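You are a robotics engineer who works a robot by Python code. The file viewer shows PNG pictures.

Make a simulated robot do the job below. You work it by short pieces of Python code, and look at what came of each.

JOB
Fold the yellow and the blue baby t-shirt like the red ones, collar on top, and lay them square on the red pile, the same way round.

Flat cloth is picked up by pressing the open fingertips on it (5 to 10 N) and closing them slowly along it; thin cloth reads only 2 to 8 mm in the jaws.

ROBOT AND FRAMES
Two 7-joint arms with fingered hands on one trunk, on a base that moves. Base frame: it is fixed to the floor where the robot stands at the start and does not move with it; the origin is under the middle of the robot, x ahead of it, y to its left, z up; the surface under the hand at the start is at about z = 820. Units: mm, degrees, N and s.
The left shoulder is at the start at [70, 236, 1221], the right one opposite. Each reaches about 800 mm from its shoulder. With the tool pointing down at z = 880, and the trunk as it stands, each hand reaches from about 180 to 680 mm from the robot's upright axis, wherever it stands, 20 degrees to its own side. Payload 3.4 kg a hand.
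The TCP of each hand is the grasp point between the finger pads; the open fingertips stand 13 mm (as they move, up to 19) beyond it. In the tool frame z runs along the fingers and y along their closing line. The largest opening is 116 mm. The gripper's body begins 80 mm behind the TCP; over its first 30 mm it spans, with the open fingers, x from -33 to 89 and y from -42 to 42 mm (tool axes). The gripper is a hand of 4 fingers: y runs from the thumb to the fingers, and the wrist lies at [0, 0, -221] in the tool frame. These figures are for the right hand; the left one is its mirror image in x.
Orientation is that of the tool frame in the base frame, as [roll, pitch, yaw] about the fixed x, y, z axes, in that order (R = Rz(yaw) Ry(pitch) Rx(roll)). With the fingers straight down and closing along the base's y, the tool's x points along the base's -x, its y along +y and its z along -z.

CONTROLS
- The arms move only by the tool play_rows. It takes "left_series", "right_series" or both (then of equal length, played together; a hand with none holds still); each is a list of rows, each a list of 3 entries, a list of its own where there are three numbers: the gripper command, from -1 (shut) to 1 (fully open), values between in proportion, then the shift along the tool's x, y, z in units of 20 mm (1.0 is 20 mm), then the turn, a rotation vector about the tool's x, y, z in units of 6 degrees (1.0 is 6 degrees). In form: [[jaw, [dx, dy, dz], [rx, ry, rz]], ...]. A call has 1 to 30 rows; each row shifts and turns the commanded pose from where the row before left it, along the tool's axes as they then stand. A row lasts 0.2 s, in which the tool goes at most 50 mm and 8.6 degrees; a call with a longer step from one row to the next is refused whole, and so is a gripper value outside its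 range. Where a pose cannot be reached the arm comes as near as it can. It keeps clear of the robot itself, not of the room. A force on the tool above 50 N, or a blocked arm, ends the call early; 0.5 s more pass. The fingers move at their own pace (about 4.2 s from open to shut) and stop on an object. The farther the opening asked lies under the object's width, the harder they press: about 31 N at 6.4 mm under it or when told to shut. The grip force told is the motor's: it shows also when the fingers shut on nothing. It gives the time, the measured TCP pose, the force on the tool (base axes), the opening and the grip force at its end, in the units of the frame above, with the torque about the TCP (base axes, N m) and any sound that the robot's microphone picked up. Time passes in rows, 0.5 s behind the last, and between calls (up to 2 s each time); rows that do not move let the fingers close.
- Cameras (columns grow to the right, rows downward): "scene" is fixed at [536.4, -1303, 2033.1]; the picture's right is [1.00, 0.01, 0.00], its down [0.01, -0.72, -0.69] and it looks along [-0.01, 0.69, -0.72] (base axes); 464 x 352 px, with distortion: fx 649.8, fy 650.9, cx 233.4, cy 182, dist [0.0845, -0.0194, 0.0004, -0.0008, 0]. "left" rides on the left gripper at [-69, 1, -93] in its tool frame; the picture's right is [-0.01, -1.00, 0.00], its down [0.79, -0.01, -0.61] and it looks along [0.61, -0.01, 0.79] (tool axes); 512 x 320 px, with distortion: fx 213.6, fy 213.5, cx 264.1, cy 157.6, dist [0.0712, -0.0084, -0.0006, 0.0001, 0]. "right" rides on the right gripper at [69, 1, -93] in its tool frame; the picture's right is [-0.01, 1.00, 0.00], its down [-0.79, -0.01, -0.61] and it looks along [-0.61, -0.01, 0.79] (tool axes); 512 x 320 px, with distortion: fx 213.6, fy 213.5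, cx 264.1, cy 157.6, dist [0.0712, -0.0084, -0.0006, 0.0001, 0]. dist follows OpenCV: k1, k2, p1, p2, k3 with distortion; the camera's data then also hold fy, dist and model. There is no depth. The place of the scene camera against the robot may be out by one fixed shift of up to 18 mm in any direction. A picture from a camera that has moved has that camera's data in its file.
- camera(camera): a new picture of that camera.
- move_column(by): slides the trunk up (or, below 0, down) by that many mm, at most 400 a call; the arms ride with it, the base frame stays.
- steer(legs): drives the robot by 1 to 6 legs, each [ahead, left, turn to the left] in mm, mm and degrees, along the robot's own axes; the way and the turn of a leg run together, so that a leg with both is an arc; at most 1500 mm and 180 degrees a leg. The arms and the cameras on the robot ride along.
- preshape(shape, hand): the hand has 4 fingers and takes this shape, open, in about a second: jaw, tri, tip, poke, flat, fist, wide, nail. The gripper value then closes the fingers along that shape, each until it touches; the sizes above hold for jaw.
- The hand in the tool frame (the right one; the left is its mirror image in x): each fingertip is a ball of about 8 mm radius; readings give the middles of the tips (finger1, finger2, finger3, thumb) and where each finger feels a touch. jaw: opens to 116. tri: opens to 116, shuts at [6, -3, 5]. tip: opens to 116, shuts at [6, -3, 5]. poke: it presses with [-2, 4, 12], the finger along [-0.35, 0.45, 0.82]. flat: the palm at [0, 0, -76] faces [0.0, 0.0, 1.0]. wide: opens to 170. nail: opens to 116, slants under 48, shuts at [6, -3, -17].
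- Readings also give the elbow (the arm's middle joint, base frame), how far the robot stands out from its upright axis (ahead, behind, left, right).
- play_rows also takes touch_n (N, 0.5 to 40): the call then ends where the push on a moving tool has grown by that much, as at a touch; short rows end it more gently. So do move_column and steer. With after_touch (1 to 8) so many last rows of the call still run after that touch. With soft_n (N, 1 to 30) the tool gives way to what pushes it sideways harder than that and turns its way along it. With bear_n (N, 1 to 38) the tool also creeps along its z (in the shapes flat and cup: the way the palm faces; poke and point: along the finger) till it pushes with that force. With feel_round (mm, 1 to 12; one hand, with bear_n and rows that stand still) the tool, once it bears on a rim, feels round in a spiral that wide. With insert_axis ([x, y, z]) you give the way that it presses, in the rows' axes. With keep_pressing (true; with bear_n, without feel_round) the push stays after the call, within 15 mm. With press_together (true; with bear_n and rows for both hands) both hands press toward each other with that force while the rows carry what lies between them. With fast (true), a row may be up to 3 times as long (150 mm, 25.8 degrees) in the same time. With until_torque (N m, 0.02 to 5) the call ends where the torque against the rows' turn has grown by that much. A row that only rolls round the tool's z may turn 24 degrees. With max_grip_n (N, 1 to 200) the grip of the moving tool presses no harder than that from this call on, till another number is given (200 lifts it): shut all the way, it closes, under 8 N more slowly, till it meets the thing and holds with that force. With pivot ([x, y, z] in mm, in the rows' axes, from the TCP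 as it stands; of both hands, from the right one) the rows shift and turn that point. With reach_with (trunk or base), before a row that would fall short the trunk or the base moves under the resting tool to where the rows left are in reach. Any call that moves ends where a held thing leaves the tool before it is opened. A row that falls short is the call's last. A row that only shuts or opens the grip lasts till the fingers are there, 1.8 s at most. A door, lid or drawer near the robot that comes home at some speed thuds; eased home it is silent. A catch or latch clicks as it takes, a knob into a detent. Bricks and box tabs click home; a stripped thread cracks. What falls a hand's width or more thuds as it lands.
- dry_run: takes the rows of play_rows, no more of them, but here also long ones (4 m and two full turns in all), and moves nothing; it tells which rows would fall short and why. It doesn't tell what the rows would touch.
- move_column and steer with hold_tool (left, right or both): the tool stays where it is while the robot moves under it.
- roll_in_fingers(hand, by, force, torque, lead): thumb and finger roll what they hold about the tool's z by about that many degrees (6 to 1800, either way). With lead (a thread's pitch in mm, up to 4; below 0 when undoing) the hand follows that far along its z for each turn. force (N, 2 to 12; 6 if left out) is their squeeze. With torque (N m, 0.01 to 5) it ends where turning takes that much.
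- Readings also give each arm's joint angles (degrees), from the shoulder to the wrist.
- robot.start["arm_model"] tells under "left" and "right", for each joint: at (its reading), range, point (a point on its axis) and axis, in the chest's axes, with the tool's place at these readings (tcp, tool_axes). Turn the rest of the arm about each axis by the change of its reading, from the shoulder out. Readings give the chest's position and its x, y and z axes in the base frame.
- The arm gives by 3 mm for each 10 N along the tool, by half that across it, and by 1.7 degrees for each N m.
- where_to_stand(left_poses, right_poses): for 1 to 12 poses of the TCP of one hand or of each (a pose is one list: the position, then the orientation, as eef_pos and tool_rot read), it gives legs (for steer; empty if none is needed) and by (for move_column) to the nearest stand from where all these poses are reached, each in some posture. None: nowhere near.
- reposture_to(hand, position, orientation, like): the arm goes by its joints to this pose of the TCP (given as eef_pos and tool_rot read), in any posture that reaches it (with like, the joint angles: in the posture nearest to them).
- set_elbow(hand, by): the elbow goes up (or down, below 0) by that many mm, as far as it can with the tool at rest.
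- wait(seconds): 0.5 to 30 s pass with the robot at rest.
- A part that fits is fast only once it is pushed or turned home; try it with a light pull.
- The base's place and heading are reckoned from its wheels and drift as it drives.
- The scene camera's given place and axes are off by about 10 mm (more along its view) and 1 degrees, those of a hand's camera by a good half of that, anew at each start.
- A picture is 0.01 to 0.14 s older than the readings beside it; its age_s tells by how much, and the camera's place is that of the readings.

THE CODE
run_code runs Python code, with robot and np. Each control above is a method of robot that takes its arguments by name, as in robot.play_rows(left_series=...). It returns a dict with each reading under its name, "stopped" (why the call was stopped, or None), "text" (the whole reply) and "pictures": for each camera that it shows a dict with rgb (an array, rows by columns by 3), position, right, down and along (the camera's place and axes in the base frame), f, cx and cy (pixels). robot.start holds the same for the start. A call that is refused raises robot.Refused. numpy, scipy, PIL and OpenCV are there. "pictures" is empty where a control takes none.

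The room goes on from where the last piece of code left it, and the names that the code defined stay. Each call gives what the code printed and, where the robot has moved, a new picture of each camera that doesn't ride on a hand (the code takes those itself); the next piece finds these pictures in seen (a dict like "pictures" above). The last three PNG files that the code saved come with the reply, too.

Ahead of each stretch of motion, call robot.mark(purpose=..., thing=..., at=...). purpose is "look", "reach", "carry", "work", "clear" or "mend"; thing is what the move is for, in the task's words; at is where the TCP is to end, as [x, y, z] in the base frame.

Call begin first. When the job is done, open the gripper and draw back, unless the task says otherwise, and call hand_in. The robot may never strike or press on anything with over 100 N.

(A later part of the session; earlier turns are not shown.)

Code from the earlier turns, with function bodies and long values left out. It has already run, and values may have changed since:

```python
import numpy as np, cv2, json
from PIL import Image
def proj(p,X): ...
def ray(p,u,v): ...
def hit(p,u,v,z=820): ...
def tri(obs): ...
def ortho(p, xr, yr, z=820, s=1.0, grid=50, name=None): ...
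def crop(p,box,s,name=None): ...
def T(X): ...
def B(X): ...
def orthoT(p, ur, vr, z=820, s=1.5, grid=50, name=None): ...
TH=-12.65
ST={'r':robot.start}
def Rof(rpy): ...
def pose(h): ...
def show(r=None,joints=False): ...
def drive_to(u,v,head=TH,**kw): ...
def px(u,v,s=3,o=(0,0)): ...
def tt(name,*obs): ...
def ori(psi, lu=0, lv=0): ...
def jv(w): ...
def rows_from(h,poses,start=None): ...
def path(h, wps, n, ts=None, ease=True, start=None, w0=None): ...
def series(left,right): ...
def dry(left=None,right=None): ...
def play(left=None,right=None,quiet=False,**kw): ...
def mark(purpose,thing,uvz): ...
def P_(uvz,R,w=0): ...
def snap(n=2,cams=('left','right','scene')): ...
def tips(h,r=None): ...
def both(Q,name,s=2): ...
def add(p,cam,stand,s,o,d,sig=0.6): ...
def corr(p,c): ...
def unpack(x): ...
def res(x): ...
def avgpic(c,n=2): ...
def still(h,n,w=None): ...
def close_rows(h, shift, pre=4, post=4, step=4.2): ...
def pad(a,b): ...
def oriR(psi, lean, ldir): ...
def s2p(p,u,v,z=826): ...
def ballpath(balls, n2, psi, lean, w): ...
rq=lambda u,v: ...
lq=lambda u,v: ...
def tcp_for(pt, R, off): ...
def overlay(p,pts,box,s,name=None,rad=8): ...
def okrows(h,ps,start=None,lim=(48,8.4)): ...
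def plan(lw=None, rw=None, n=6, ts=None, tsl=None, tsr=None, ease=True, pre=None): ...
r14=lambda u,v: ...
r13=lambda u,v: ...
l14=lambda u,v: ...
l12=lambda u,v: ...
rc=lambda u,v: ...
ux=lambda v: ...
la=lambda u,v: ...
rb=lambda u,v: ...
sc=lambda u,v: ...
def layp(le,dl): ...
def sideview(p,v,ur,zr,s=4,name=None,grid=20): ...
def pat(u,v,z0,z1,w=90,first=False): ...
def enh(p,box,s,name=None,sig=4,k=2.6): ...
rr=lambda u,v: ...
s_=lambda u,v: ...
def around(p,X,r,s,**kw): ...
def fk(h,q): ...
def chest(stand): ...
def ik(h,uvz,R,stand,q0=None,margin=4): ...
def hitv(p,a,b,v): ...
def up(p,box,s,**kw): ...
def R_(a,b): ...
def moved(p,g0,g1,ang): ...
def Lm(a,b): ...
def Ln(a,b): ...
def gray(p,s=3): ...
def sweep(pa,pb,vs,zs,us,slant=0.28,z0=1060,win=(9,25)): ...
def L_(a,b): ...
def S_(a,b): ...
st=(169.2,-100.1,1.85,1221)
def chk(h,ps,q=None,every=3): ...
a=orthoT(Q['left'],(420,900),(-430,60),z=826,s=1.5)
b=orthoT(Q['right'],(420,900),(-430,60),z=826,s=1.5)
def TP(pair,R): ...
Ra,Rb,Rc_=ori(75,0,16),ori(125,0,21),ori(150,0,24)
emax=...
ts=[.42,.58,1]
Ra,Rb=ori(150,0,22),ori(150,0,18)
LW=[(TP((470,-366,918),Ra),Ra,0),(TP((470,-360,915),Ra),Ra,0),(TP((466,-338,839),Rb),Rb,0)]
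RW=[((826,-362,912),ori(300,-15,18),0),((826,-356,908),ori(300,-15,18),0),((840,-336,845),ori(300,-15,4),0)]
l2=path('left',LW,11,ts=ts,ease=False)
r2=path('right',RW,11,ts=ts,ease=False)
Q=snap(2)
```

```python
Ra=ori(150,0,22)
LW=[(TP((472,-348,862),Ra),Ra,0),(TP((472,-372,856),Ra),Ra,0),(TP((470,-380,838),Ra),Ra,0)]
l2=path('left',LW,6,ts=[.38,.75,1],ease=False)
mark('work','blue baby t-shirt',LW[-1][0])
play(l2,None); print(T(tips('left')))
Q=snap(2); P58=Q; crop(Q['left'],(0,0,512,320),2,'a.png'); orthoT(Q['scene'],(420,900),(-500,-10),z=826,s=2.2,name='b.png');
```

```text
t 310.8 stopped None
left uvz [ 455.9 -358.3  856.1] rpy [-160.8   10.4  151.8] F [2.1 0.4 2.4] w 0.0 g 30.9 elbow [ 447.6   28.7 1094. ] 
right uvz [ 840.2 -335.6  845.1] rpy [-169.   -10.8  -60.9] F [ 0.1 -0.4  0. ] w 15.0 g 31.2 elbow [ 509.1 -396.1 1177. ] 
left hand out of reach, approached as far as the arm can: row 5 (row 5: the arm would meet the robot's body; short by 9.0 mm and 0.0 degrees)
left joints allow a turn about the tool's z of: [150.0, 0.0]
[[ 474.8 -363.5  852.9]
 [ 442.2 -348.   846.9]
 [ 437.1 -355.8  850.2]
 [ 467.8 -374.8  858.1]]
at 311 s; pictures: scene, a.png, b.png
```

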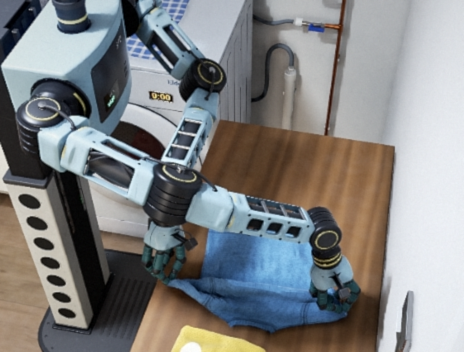

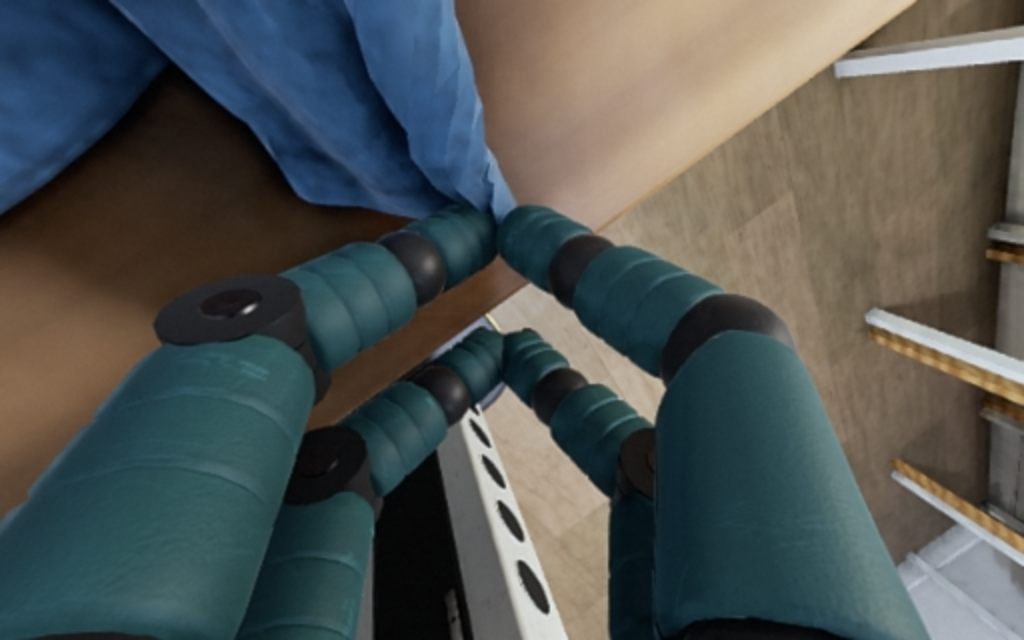

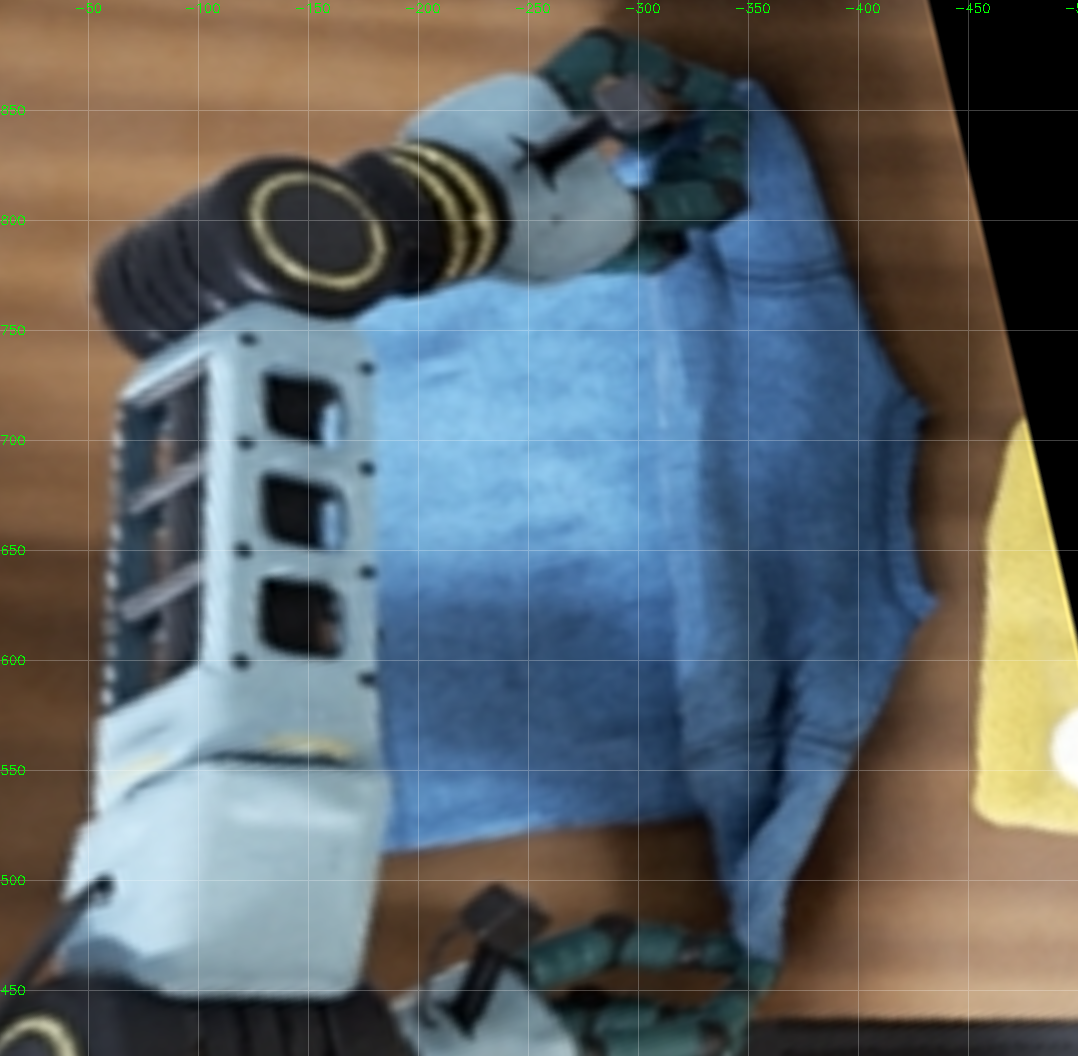

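```python
Ra=ori(150,0,24)
l2=path('left',[(TP((469,-368,842),Ra),Ra,0)],2,ease=False); p_=l2[-1]
l2+=[(p_[0],Ra,10),(p_[0],Ra,20),(p_[0]+[0,0,3],Ra,24)]
l2,_=plan([((450,-345,885),ori(152,0,22),28),((500,-200,965),ori(190,0,12),34),((560,-40,990),ori(235,0,6),34)],None,n=10,pre=(l2,None))
print(len(l2))
mark('clear','blue baby t-shirt',(560,-40,990))
play(l2,None)
r=drive_to(172,-232,TH,hold_tool='right'); show(joints=True)
Q=snap(3); P59=Q; both(Q,'a.png'); orthoT(Q['scene'],(420,900),(-500,-10),z=826,s=2.2,name='b.png');
```

```text
21
t 316.5 stopped None
left uvz [559.1 -39.2 989.8] rpy [-176.3   -5.2 -124.9] F [ 0.6 -0.8  1.1] w 32.7 g 0.0 elbow [ 459.1  265.  1135. ] 
right uvz [ 840.1 -334.7  844.6] rpy [-169.   -10.9  -60.9] F [ 1.1 -0.2  0.2] w 15.0 g 31.3 elbow [ 509.1 -396.1 1177. ] 
left joints allow a turn about the tool's z of: [210.0, -130.0]
leg [0.6645090622560019, -131.9771977246232, -1.75] now [ 170.5 -207.5    0. ] -12.2
t 319.5 stopped None
left uvz [ 562.7 -157.8  989.7] rpy [-176.3   -5.2 -126.3] F [ 1.1 -0.2  1.1] w 32.7 g 0.0 elbow [ 470.1  147.5 1135. ] [66.5, 31.1, -68.6, 115.2, -103.7, 99.8, 42.0]
right uvz [ 840.9 -335.9  844.2] rpy [-169.3  -10.8  -60.9] F [ 0.8 -0.4 -0.2] w 15.0 g 31.1 elbow [ 505.7 -408.2 1155. ] [77.7, -1.7, -113.6, 21.5, -83.8, 58.6, -2.3]
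at 320 s; pictures: scene, a.png, b.png
```

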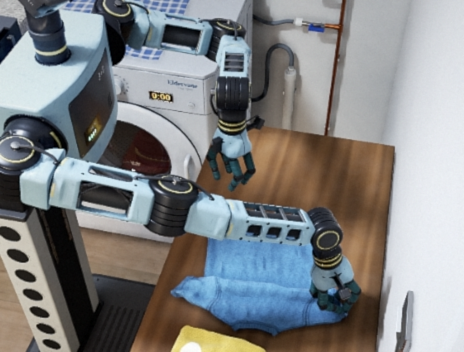

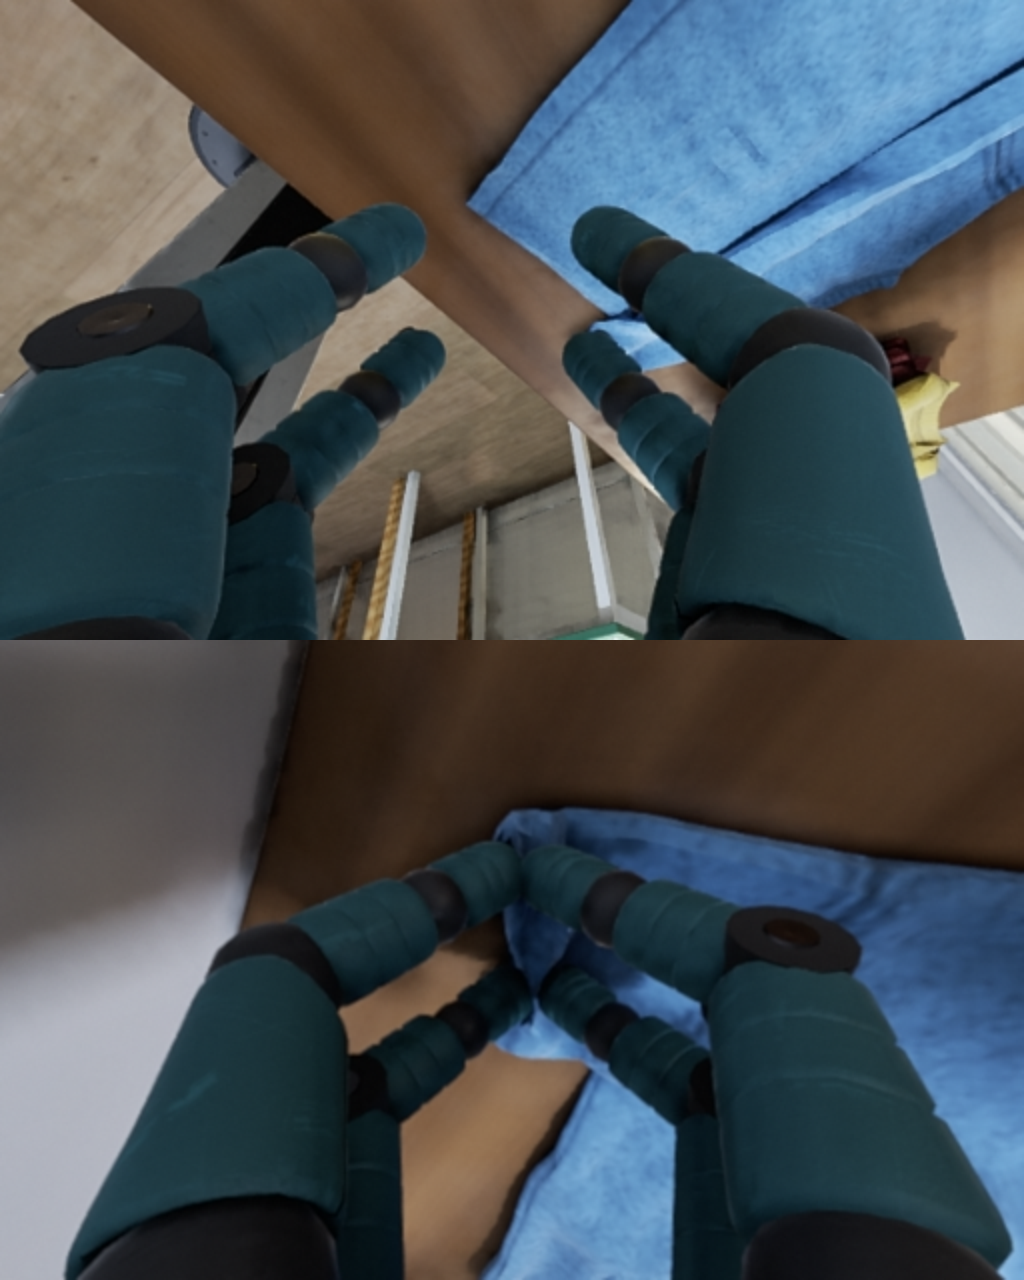

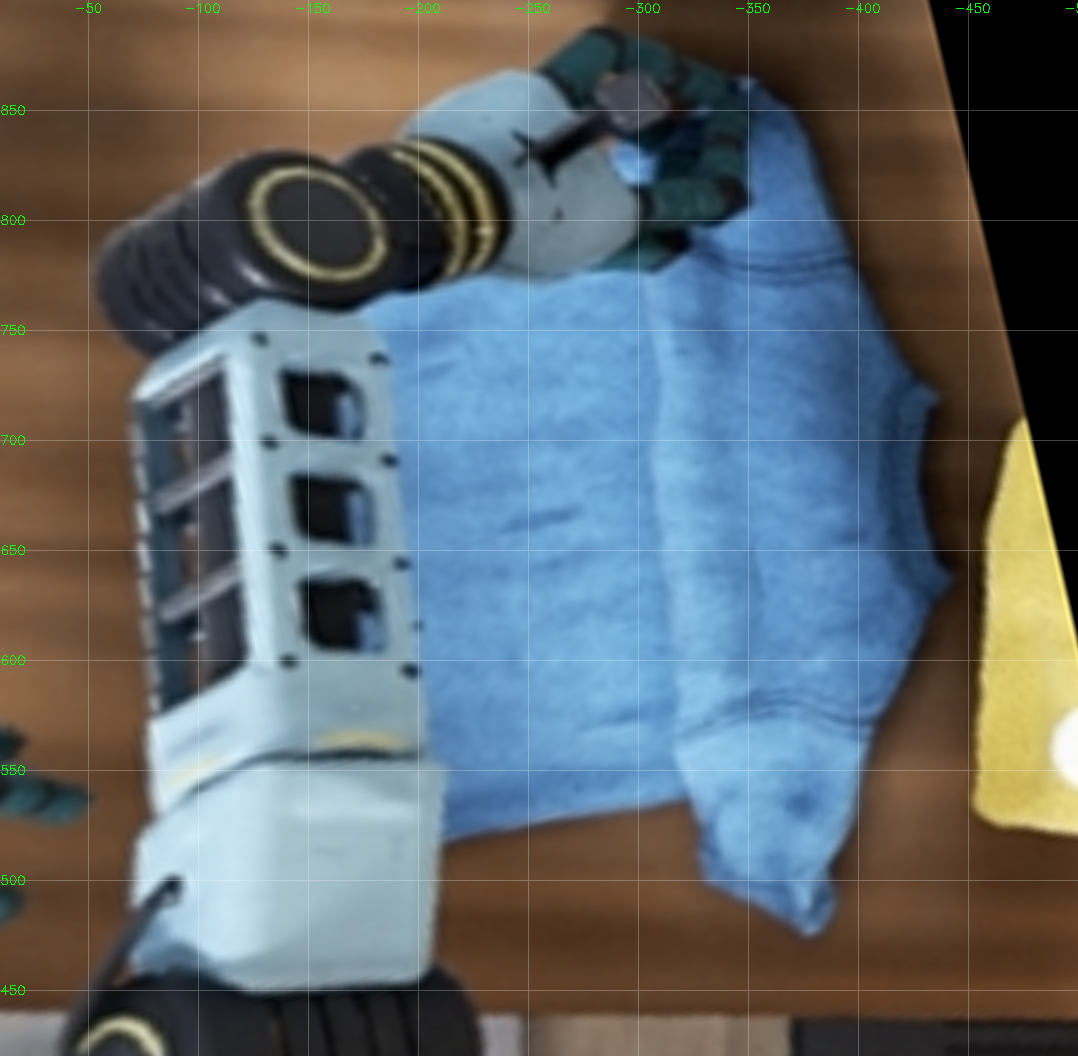

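```python
a=orthoT(Q['left'],(420,900),(-500,-40),z=826,s=1.7); b=orthoT(Q['right'],(420,900),(-500,-40),z=826,s=1.7)
Image.fromarray(np.hstack([a,b])).save('a.png')
enh(Q['left'],(220,0,512,220),4,'b.png',k=1.2,sig=4)
tt('N1',(Q['left'],px(903,275,2)),(Q['scene'],proj(Q['scene'],B([718,-437,826])[None])[0]))
```

```text
N1 [ 724.2 -432.6  822.4] [6.8 6.8]
at 320 s; pictures: a.png, b.png
```

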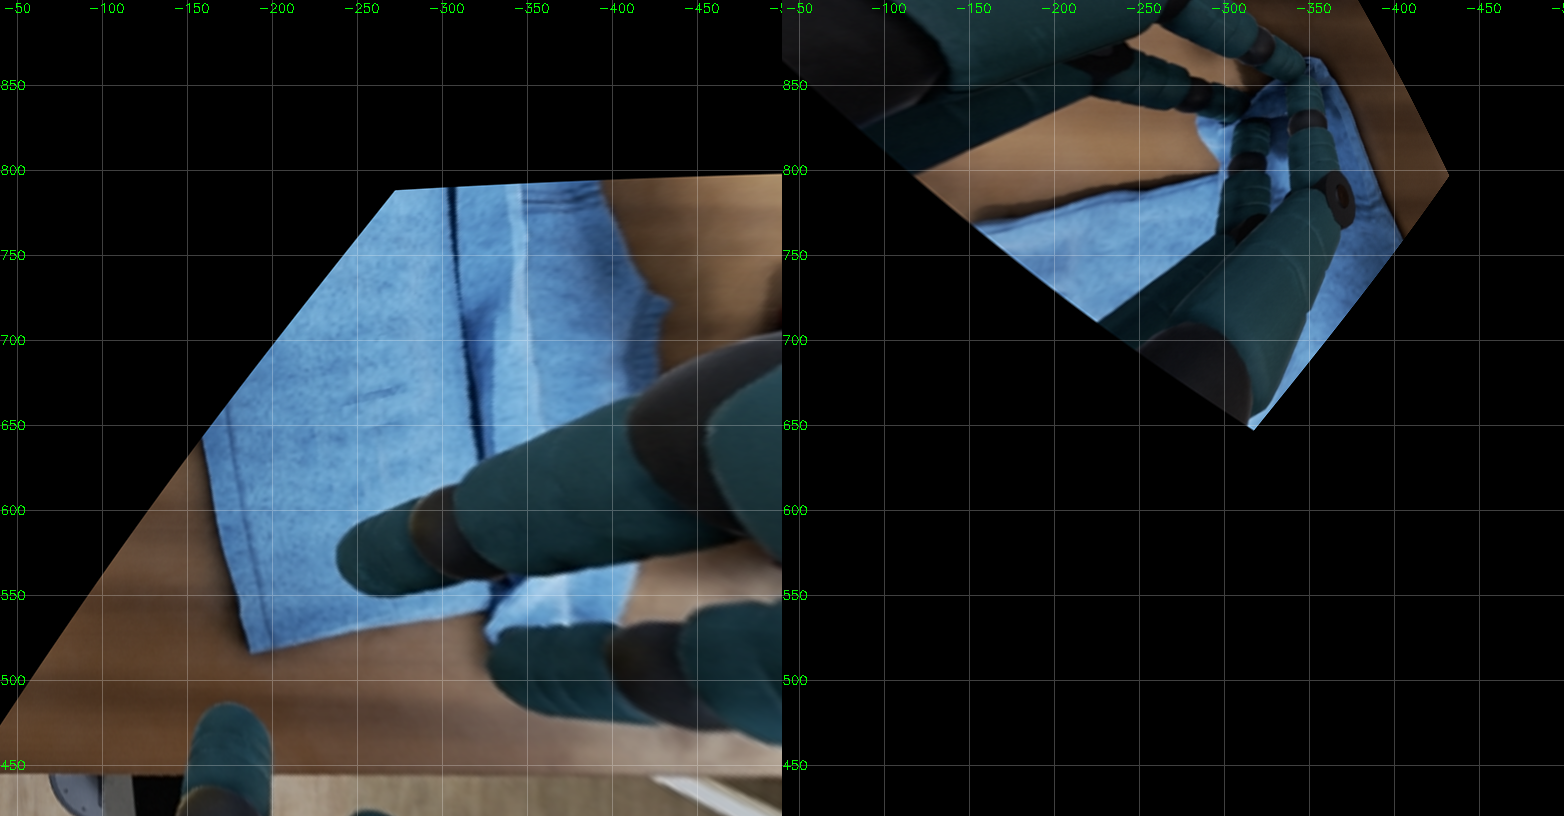

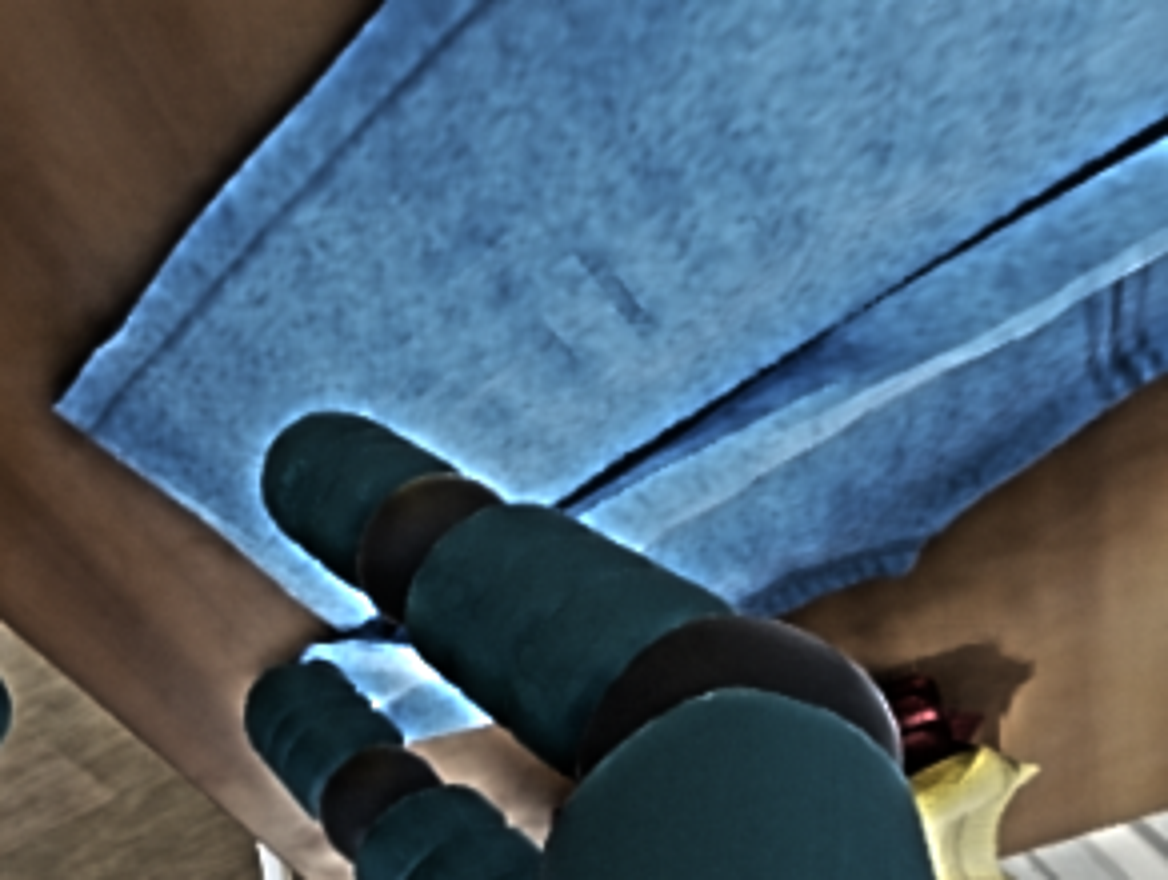

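```python
st=(170.5,-207.5,0.45,1221)
p,R=pose('right'); r0=[(p,R,12),(p+[0,0,2],R,22),(p+[0,0,6],R,26)]
l0=path('left',[((580,-165,975),ori(242,0,5),48)],3,ease=False)
RY=ori(273.5); RB=ori(280)
lw,rw=plan([((640,-194,890),ori(275),90),((648,-198,846),RB,100)],[((832,-340,880),ori(296,-13,3),36),((750,-375,905),ori(284,-6,0),62),((684,-391,880),RY,84),((680,-391,846),RY,90)],n=12,pre=(l0,r0))
print(len(lw))
mark('reach','blue baby t-shirt',(648,-198,840))
play(lw,rw); print(T(tips('left')),T(tips('right')))
Q=snap(2); P60=Q; both(Q,'a.png')
```

```text
15
t 323.0 stopped None
left uvz [ 648.2 -199.3  846. ] rpy [179.8   0.3 -79.8] F [ 0.7 -0.6  0.8] w 101.8 g 0.0 elbow [ 479.7   54.4 1093. ] 
right uvz [ 678.2 -392.3  846.7] rpy [179.9   0.2 -86.6] F [ 0.9 -0.3  0.5] w 90.3 g 0.0 elbow [ 482.2 -577.4 1216. ] 
left joints allow a turn about the tool's z of: [240.0, -120.0]
right joints allow a turn about the tool's z of: [130.0, -210.0]
[[ 587.4 -190.8  841.8]
 [ 594.7 -228.1  841.1]
 [ 708.5 -207.4  841. ]
 [ 702.4 -171.5  842. ]] [[ 626.5 -413.9  841.7]
 [ 624.4 -376.6  841.9]
 [ 729.2 -370.1  841.7]
 [ 732.7 -407.   841.5]]
at 323 s; pictures: scene, a.png
```

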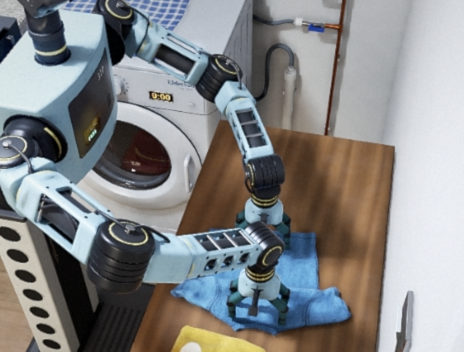

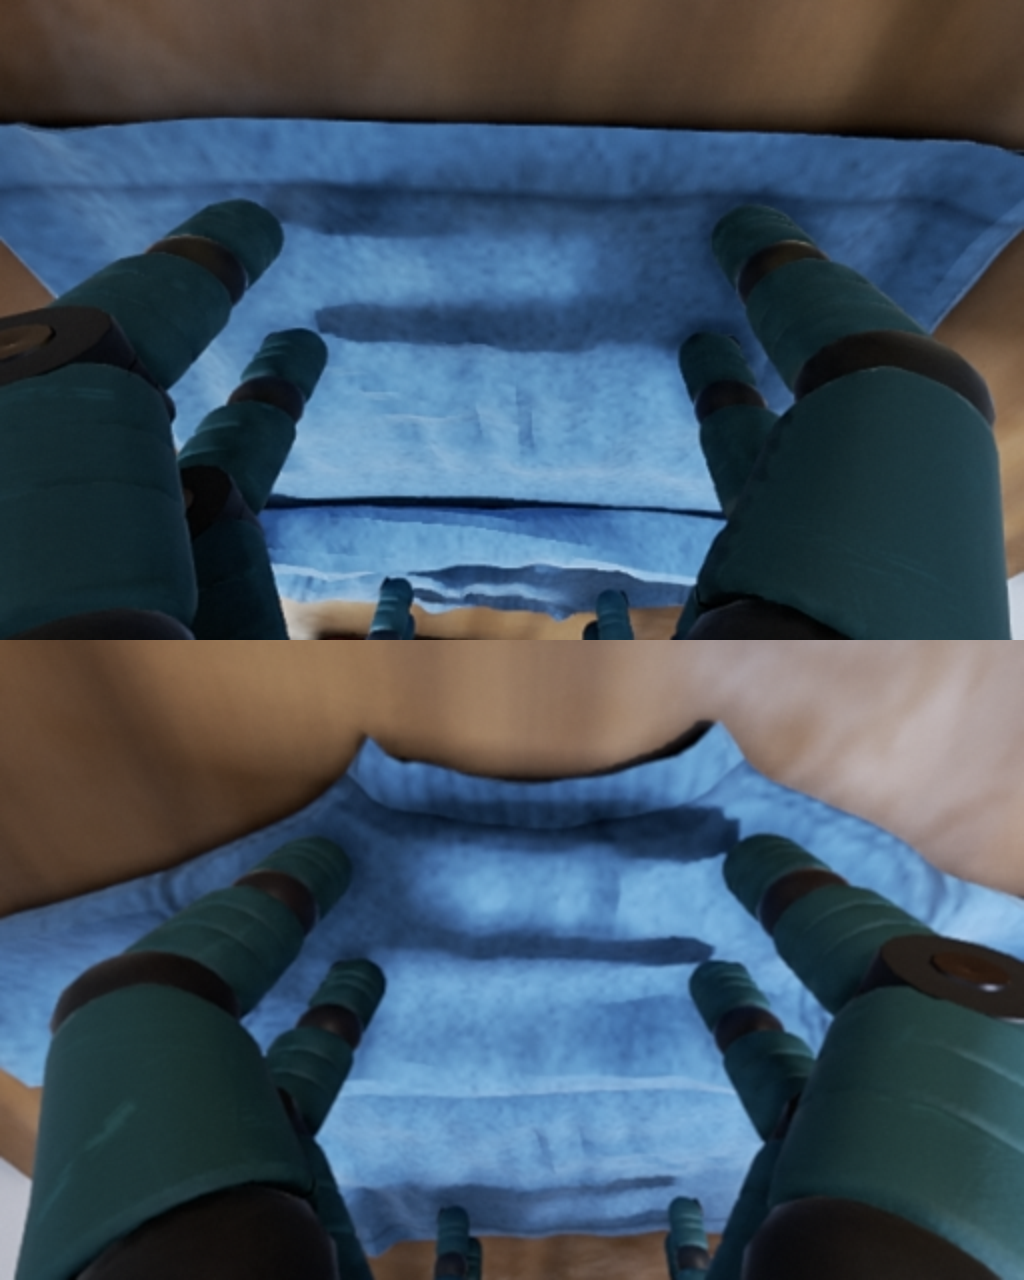

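```python
mark('work','blue baby t-shirt',(676,-135,838))
l0=path('left',[((648,-199,840),RB,100)],2,ease=False); r0=path('right',[((678,-392,840),RY,90)],2,ease=False)
l0+=[l0[-1]]*3; r0+=[r0[-1]]*3
lw,rw=plan([((677,-136,840),ori(270.5),100)],[((678,-392,840),ori(270.5),90)],n=8,pre=(l0,r0))
play(lw,rw,bear_n=4)
Q=snap(2); P61=Q; both(Q,'a.png'); orthoT(Q['scene'],(420,900),(-500,-10),z=826,s=2.2,name='b.png');
```

```text
t 326.3 stopped None
left uvz [ 676.9 -135.8  834.2] rpy [-179.9   -0.2  -89.5] F [-0.2 -1.6  4.1] w 99.8 g 0.0 elbow [ 475.3   92.3 1098. ] 
right uvz [ 677.4 -392.   834.8] rpy [-180.    -0.4  -89.5] F [0.7 0.1 2.7] w 89.5 g 0.0 elbow [ 484.4 -573.8 1209. ] 
left joints allow a turn about the tool's z of: [230.0, -140.0]
right joints allow a turn about the tool's z of: [120.0, -220.0]
at 326 s; pictures: scene, a.png, b.png
```

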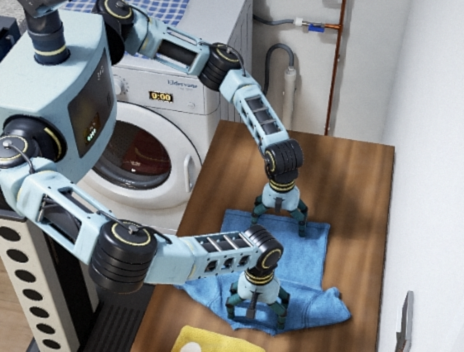

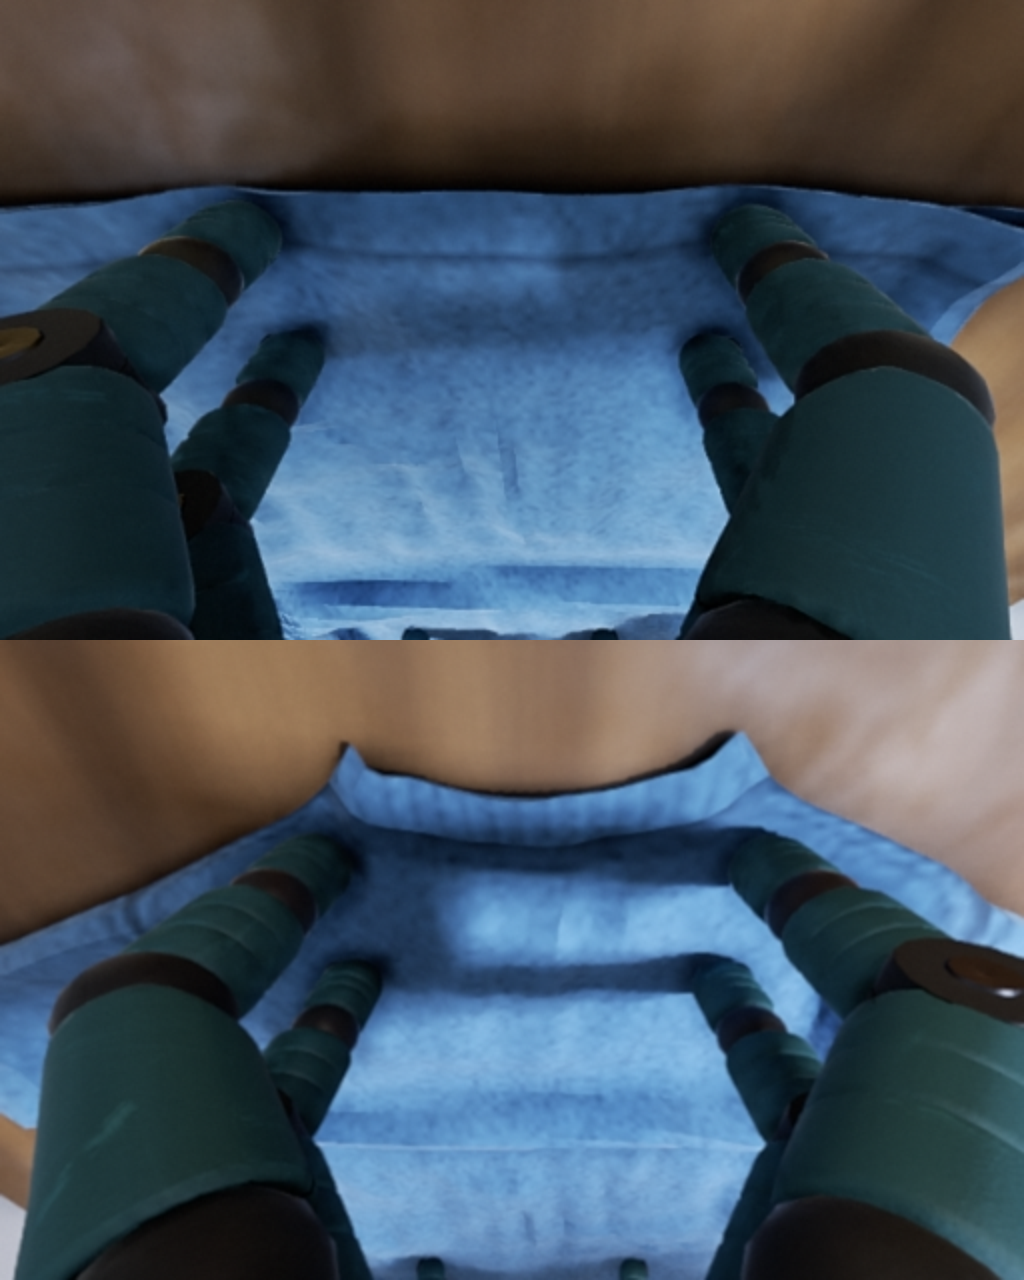

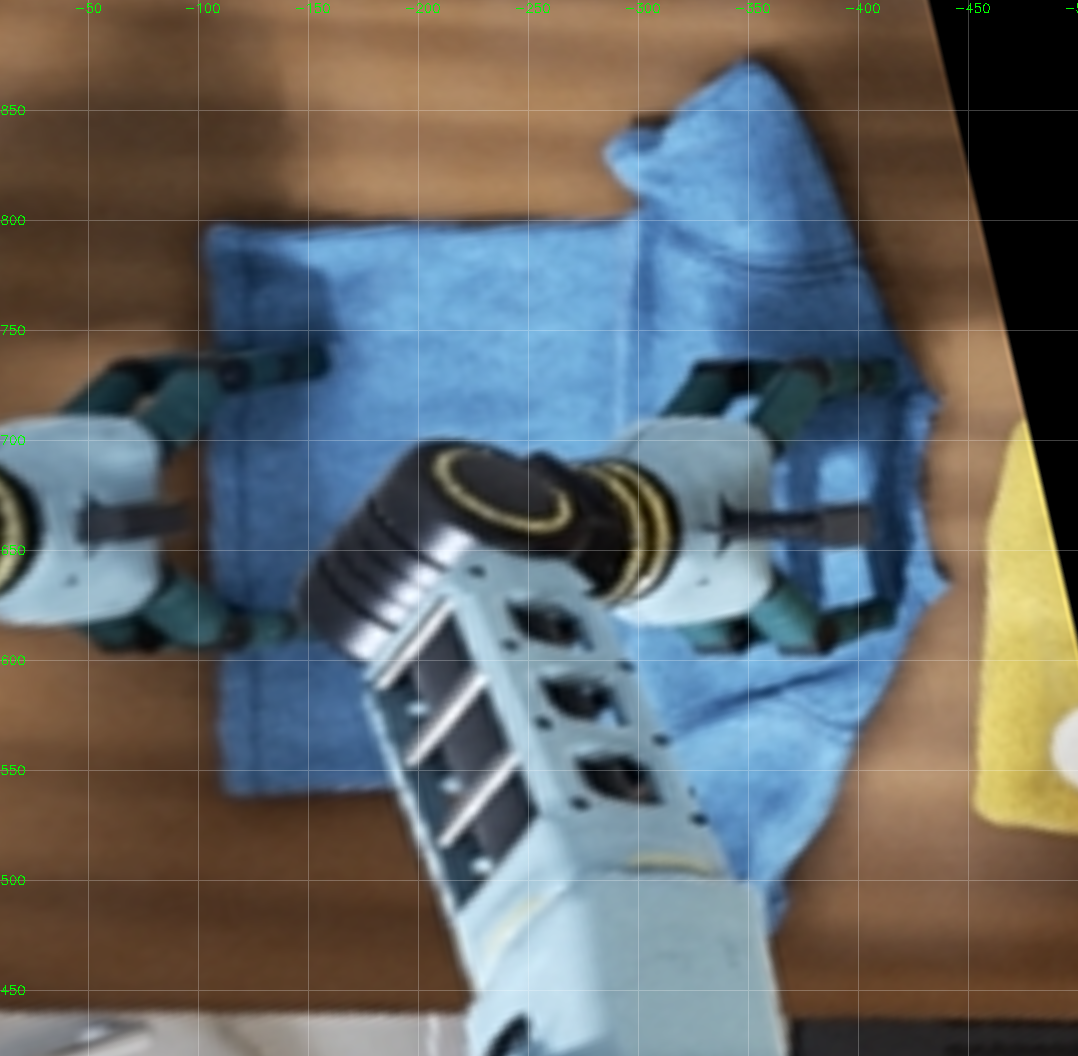

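```python
mark('reach','blue baby t-shirt',(556,-141,880))
lw,rw=plan([((672,-136,862),ori(270.5),97),((610,-139,892),ori(270),62),((556,-141,882),ori(270),32)],[((673,-391,862),ori(270),88),((590,-368,900),ori(255),58),((505,-345,890),ori(242),32)],n=12)
play(lw,rw)
Q=snap(3); P62=Q; both(Q,'a.png')
a=orthoT(Q['left'],(440,640),(-260,-60),z=827,s=3.5,grid=20); b=orthoT(Q['right'],(440,640),(-440,-240),z=829,s=3.5,grid=20)
Image.fromarray(np.hstack([a,b])).save('b.png'); orthoT(Q['scene'],(420,900),(-500,-10),z=826,s=2.2,name='c.png');
```

```text
t 329.9 stopped None
left uvz [ 555.5 -140.4  880.7] rpy [180.   -0.2 -90. ] F [ 1.  -0.4  0.4] w 31.6 g 0.0 elbow [ 449.7  147.1 1096. ] 
right uvz [ 505.6 -345.2  888.4] rpy [ 179.9    0.  -117.9] F [ 1.1 -0.2  0. ] w 31.0 g 0.1 elbow [ 456.  -616.1 1243. ] 
left joints allow a turn about the tool's z of: [250.0, -110.0]
right joints allow a turn about the tool's z of: [60.0, -280.0]
at 330 s; pictures: scene, a.png, b.png, c.png
```

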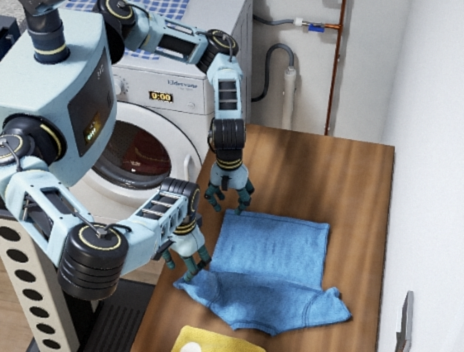

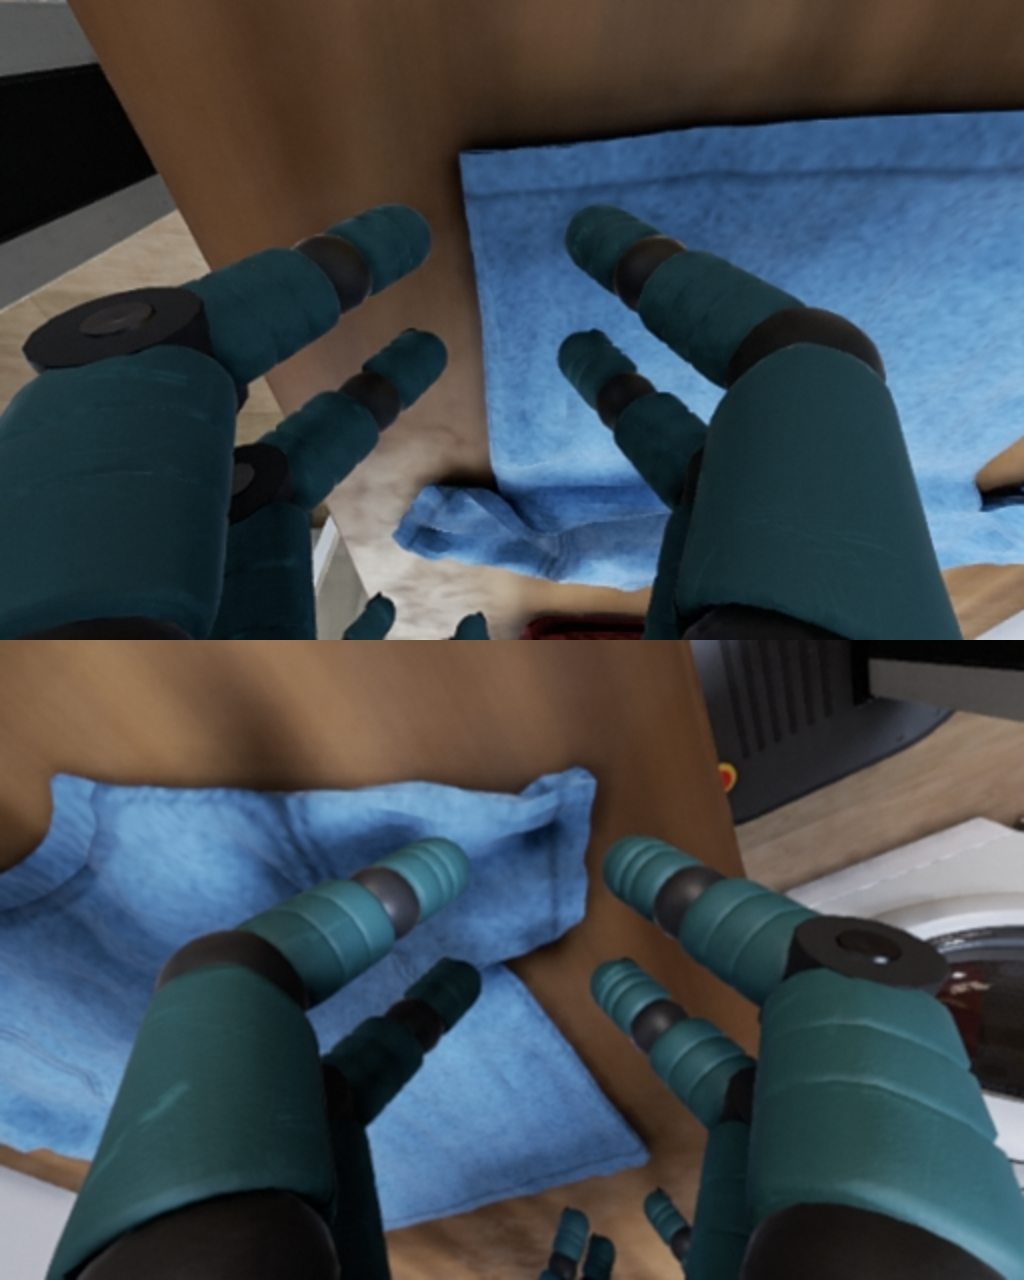

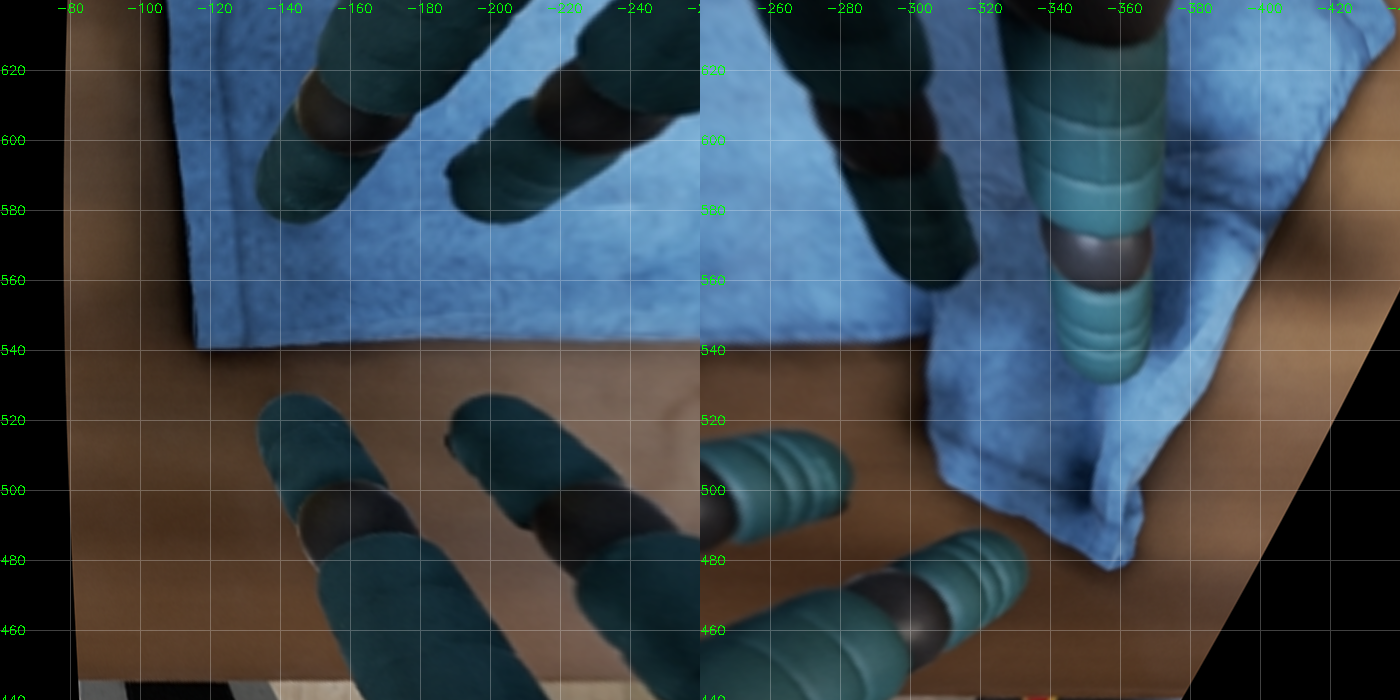

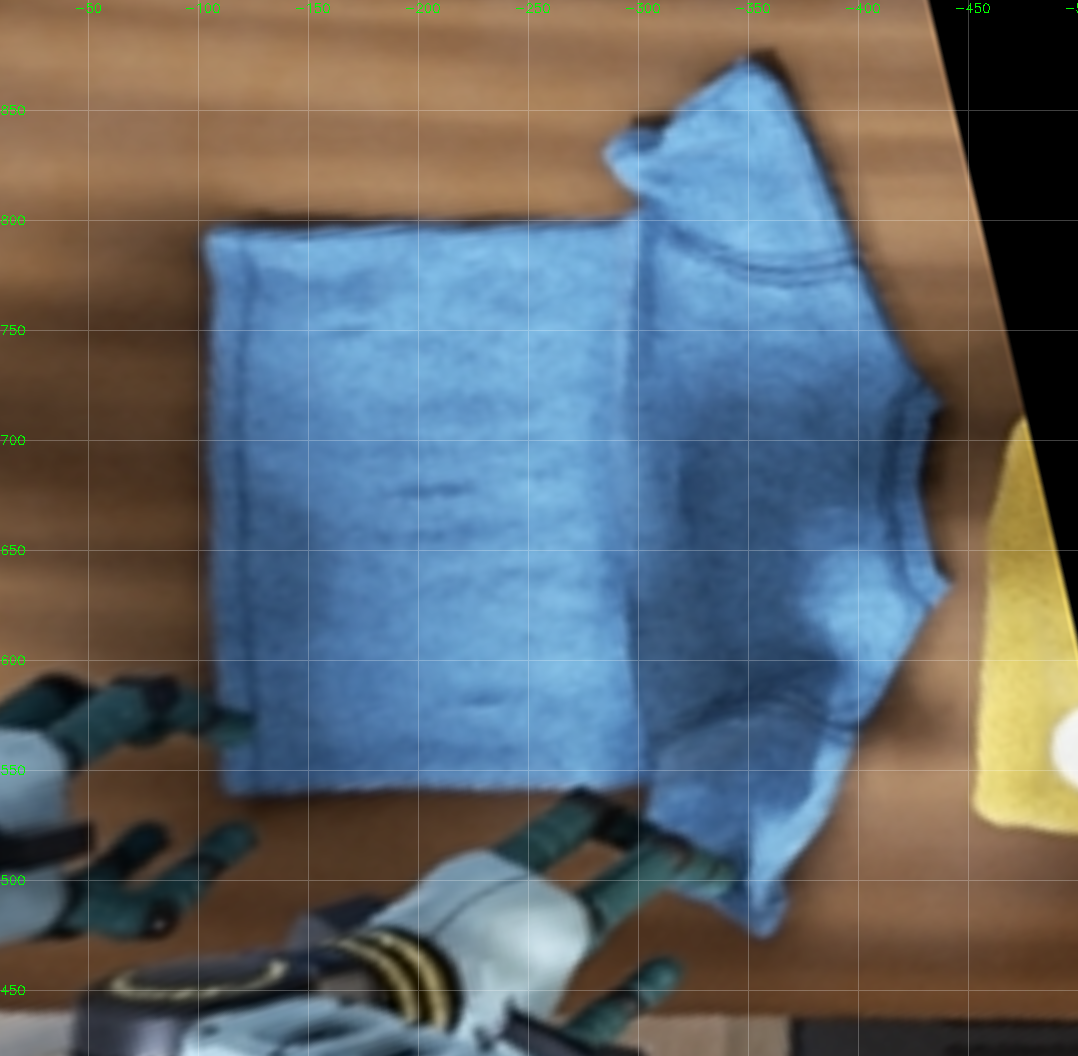

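```python
import linecache
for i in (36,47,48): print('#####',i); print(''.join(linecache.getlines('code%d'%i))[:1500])
ims=[orthoT(globals()[k]['scene'],(380,820),(-260,180),z=828,s=1.25) for k in ('P15','P16','P17','P18','P22','P23','P24','P25')]
Image.fromarray(np.vstack([np.hstack(ims[:4]),np.hstack(ims[4:])])).save('a.png')
```

```text
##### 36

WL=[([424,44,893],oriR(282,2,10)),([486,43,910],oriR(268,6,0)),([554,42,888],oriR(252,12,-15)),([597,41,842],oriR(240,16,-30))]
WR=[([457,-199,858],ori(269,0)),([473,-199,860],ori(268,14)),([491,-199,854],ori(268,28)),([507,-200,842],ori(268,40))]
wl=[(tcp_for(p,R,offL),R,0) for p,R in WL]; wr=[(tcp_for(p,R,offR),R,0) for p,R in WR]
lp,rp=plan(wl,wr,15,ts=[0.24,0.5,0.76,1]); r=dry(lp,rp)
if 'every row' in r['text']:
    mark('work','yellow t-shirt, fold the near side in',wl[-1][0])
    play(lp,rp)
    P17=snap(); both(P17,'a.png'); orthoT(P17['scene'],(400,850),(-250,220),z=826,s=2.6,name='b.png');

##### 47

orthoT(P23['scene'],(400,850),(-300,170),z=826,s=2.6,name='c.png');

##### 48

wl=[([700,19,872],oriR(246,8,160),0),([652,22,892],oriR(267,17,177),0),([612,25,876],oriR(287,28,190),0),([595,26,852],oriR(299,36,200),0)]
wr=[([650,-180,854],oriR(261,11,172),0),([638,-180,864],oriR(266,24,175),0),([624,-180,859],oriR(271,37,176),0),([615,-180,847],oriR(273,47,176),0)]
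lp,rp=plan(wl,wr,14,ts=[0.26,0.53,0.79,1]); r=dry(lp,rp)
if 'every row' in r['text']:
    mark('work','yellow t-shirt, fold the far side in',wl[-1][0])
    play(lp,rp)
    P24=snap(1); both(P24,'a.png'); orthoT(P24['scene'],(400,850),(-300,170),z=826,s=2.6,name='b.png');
at 330 s; pictures: none, as the robot has not moved
```

```python
Image.fromarray(np.hstack(ims[1:4])).save('a.png'); Image.fromarray(np.hstack(ims[5:8])).save('b.png')
```

```text
at 330 s; pictures: a.png, b.png
```

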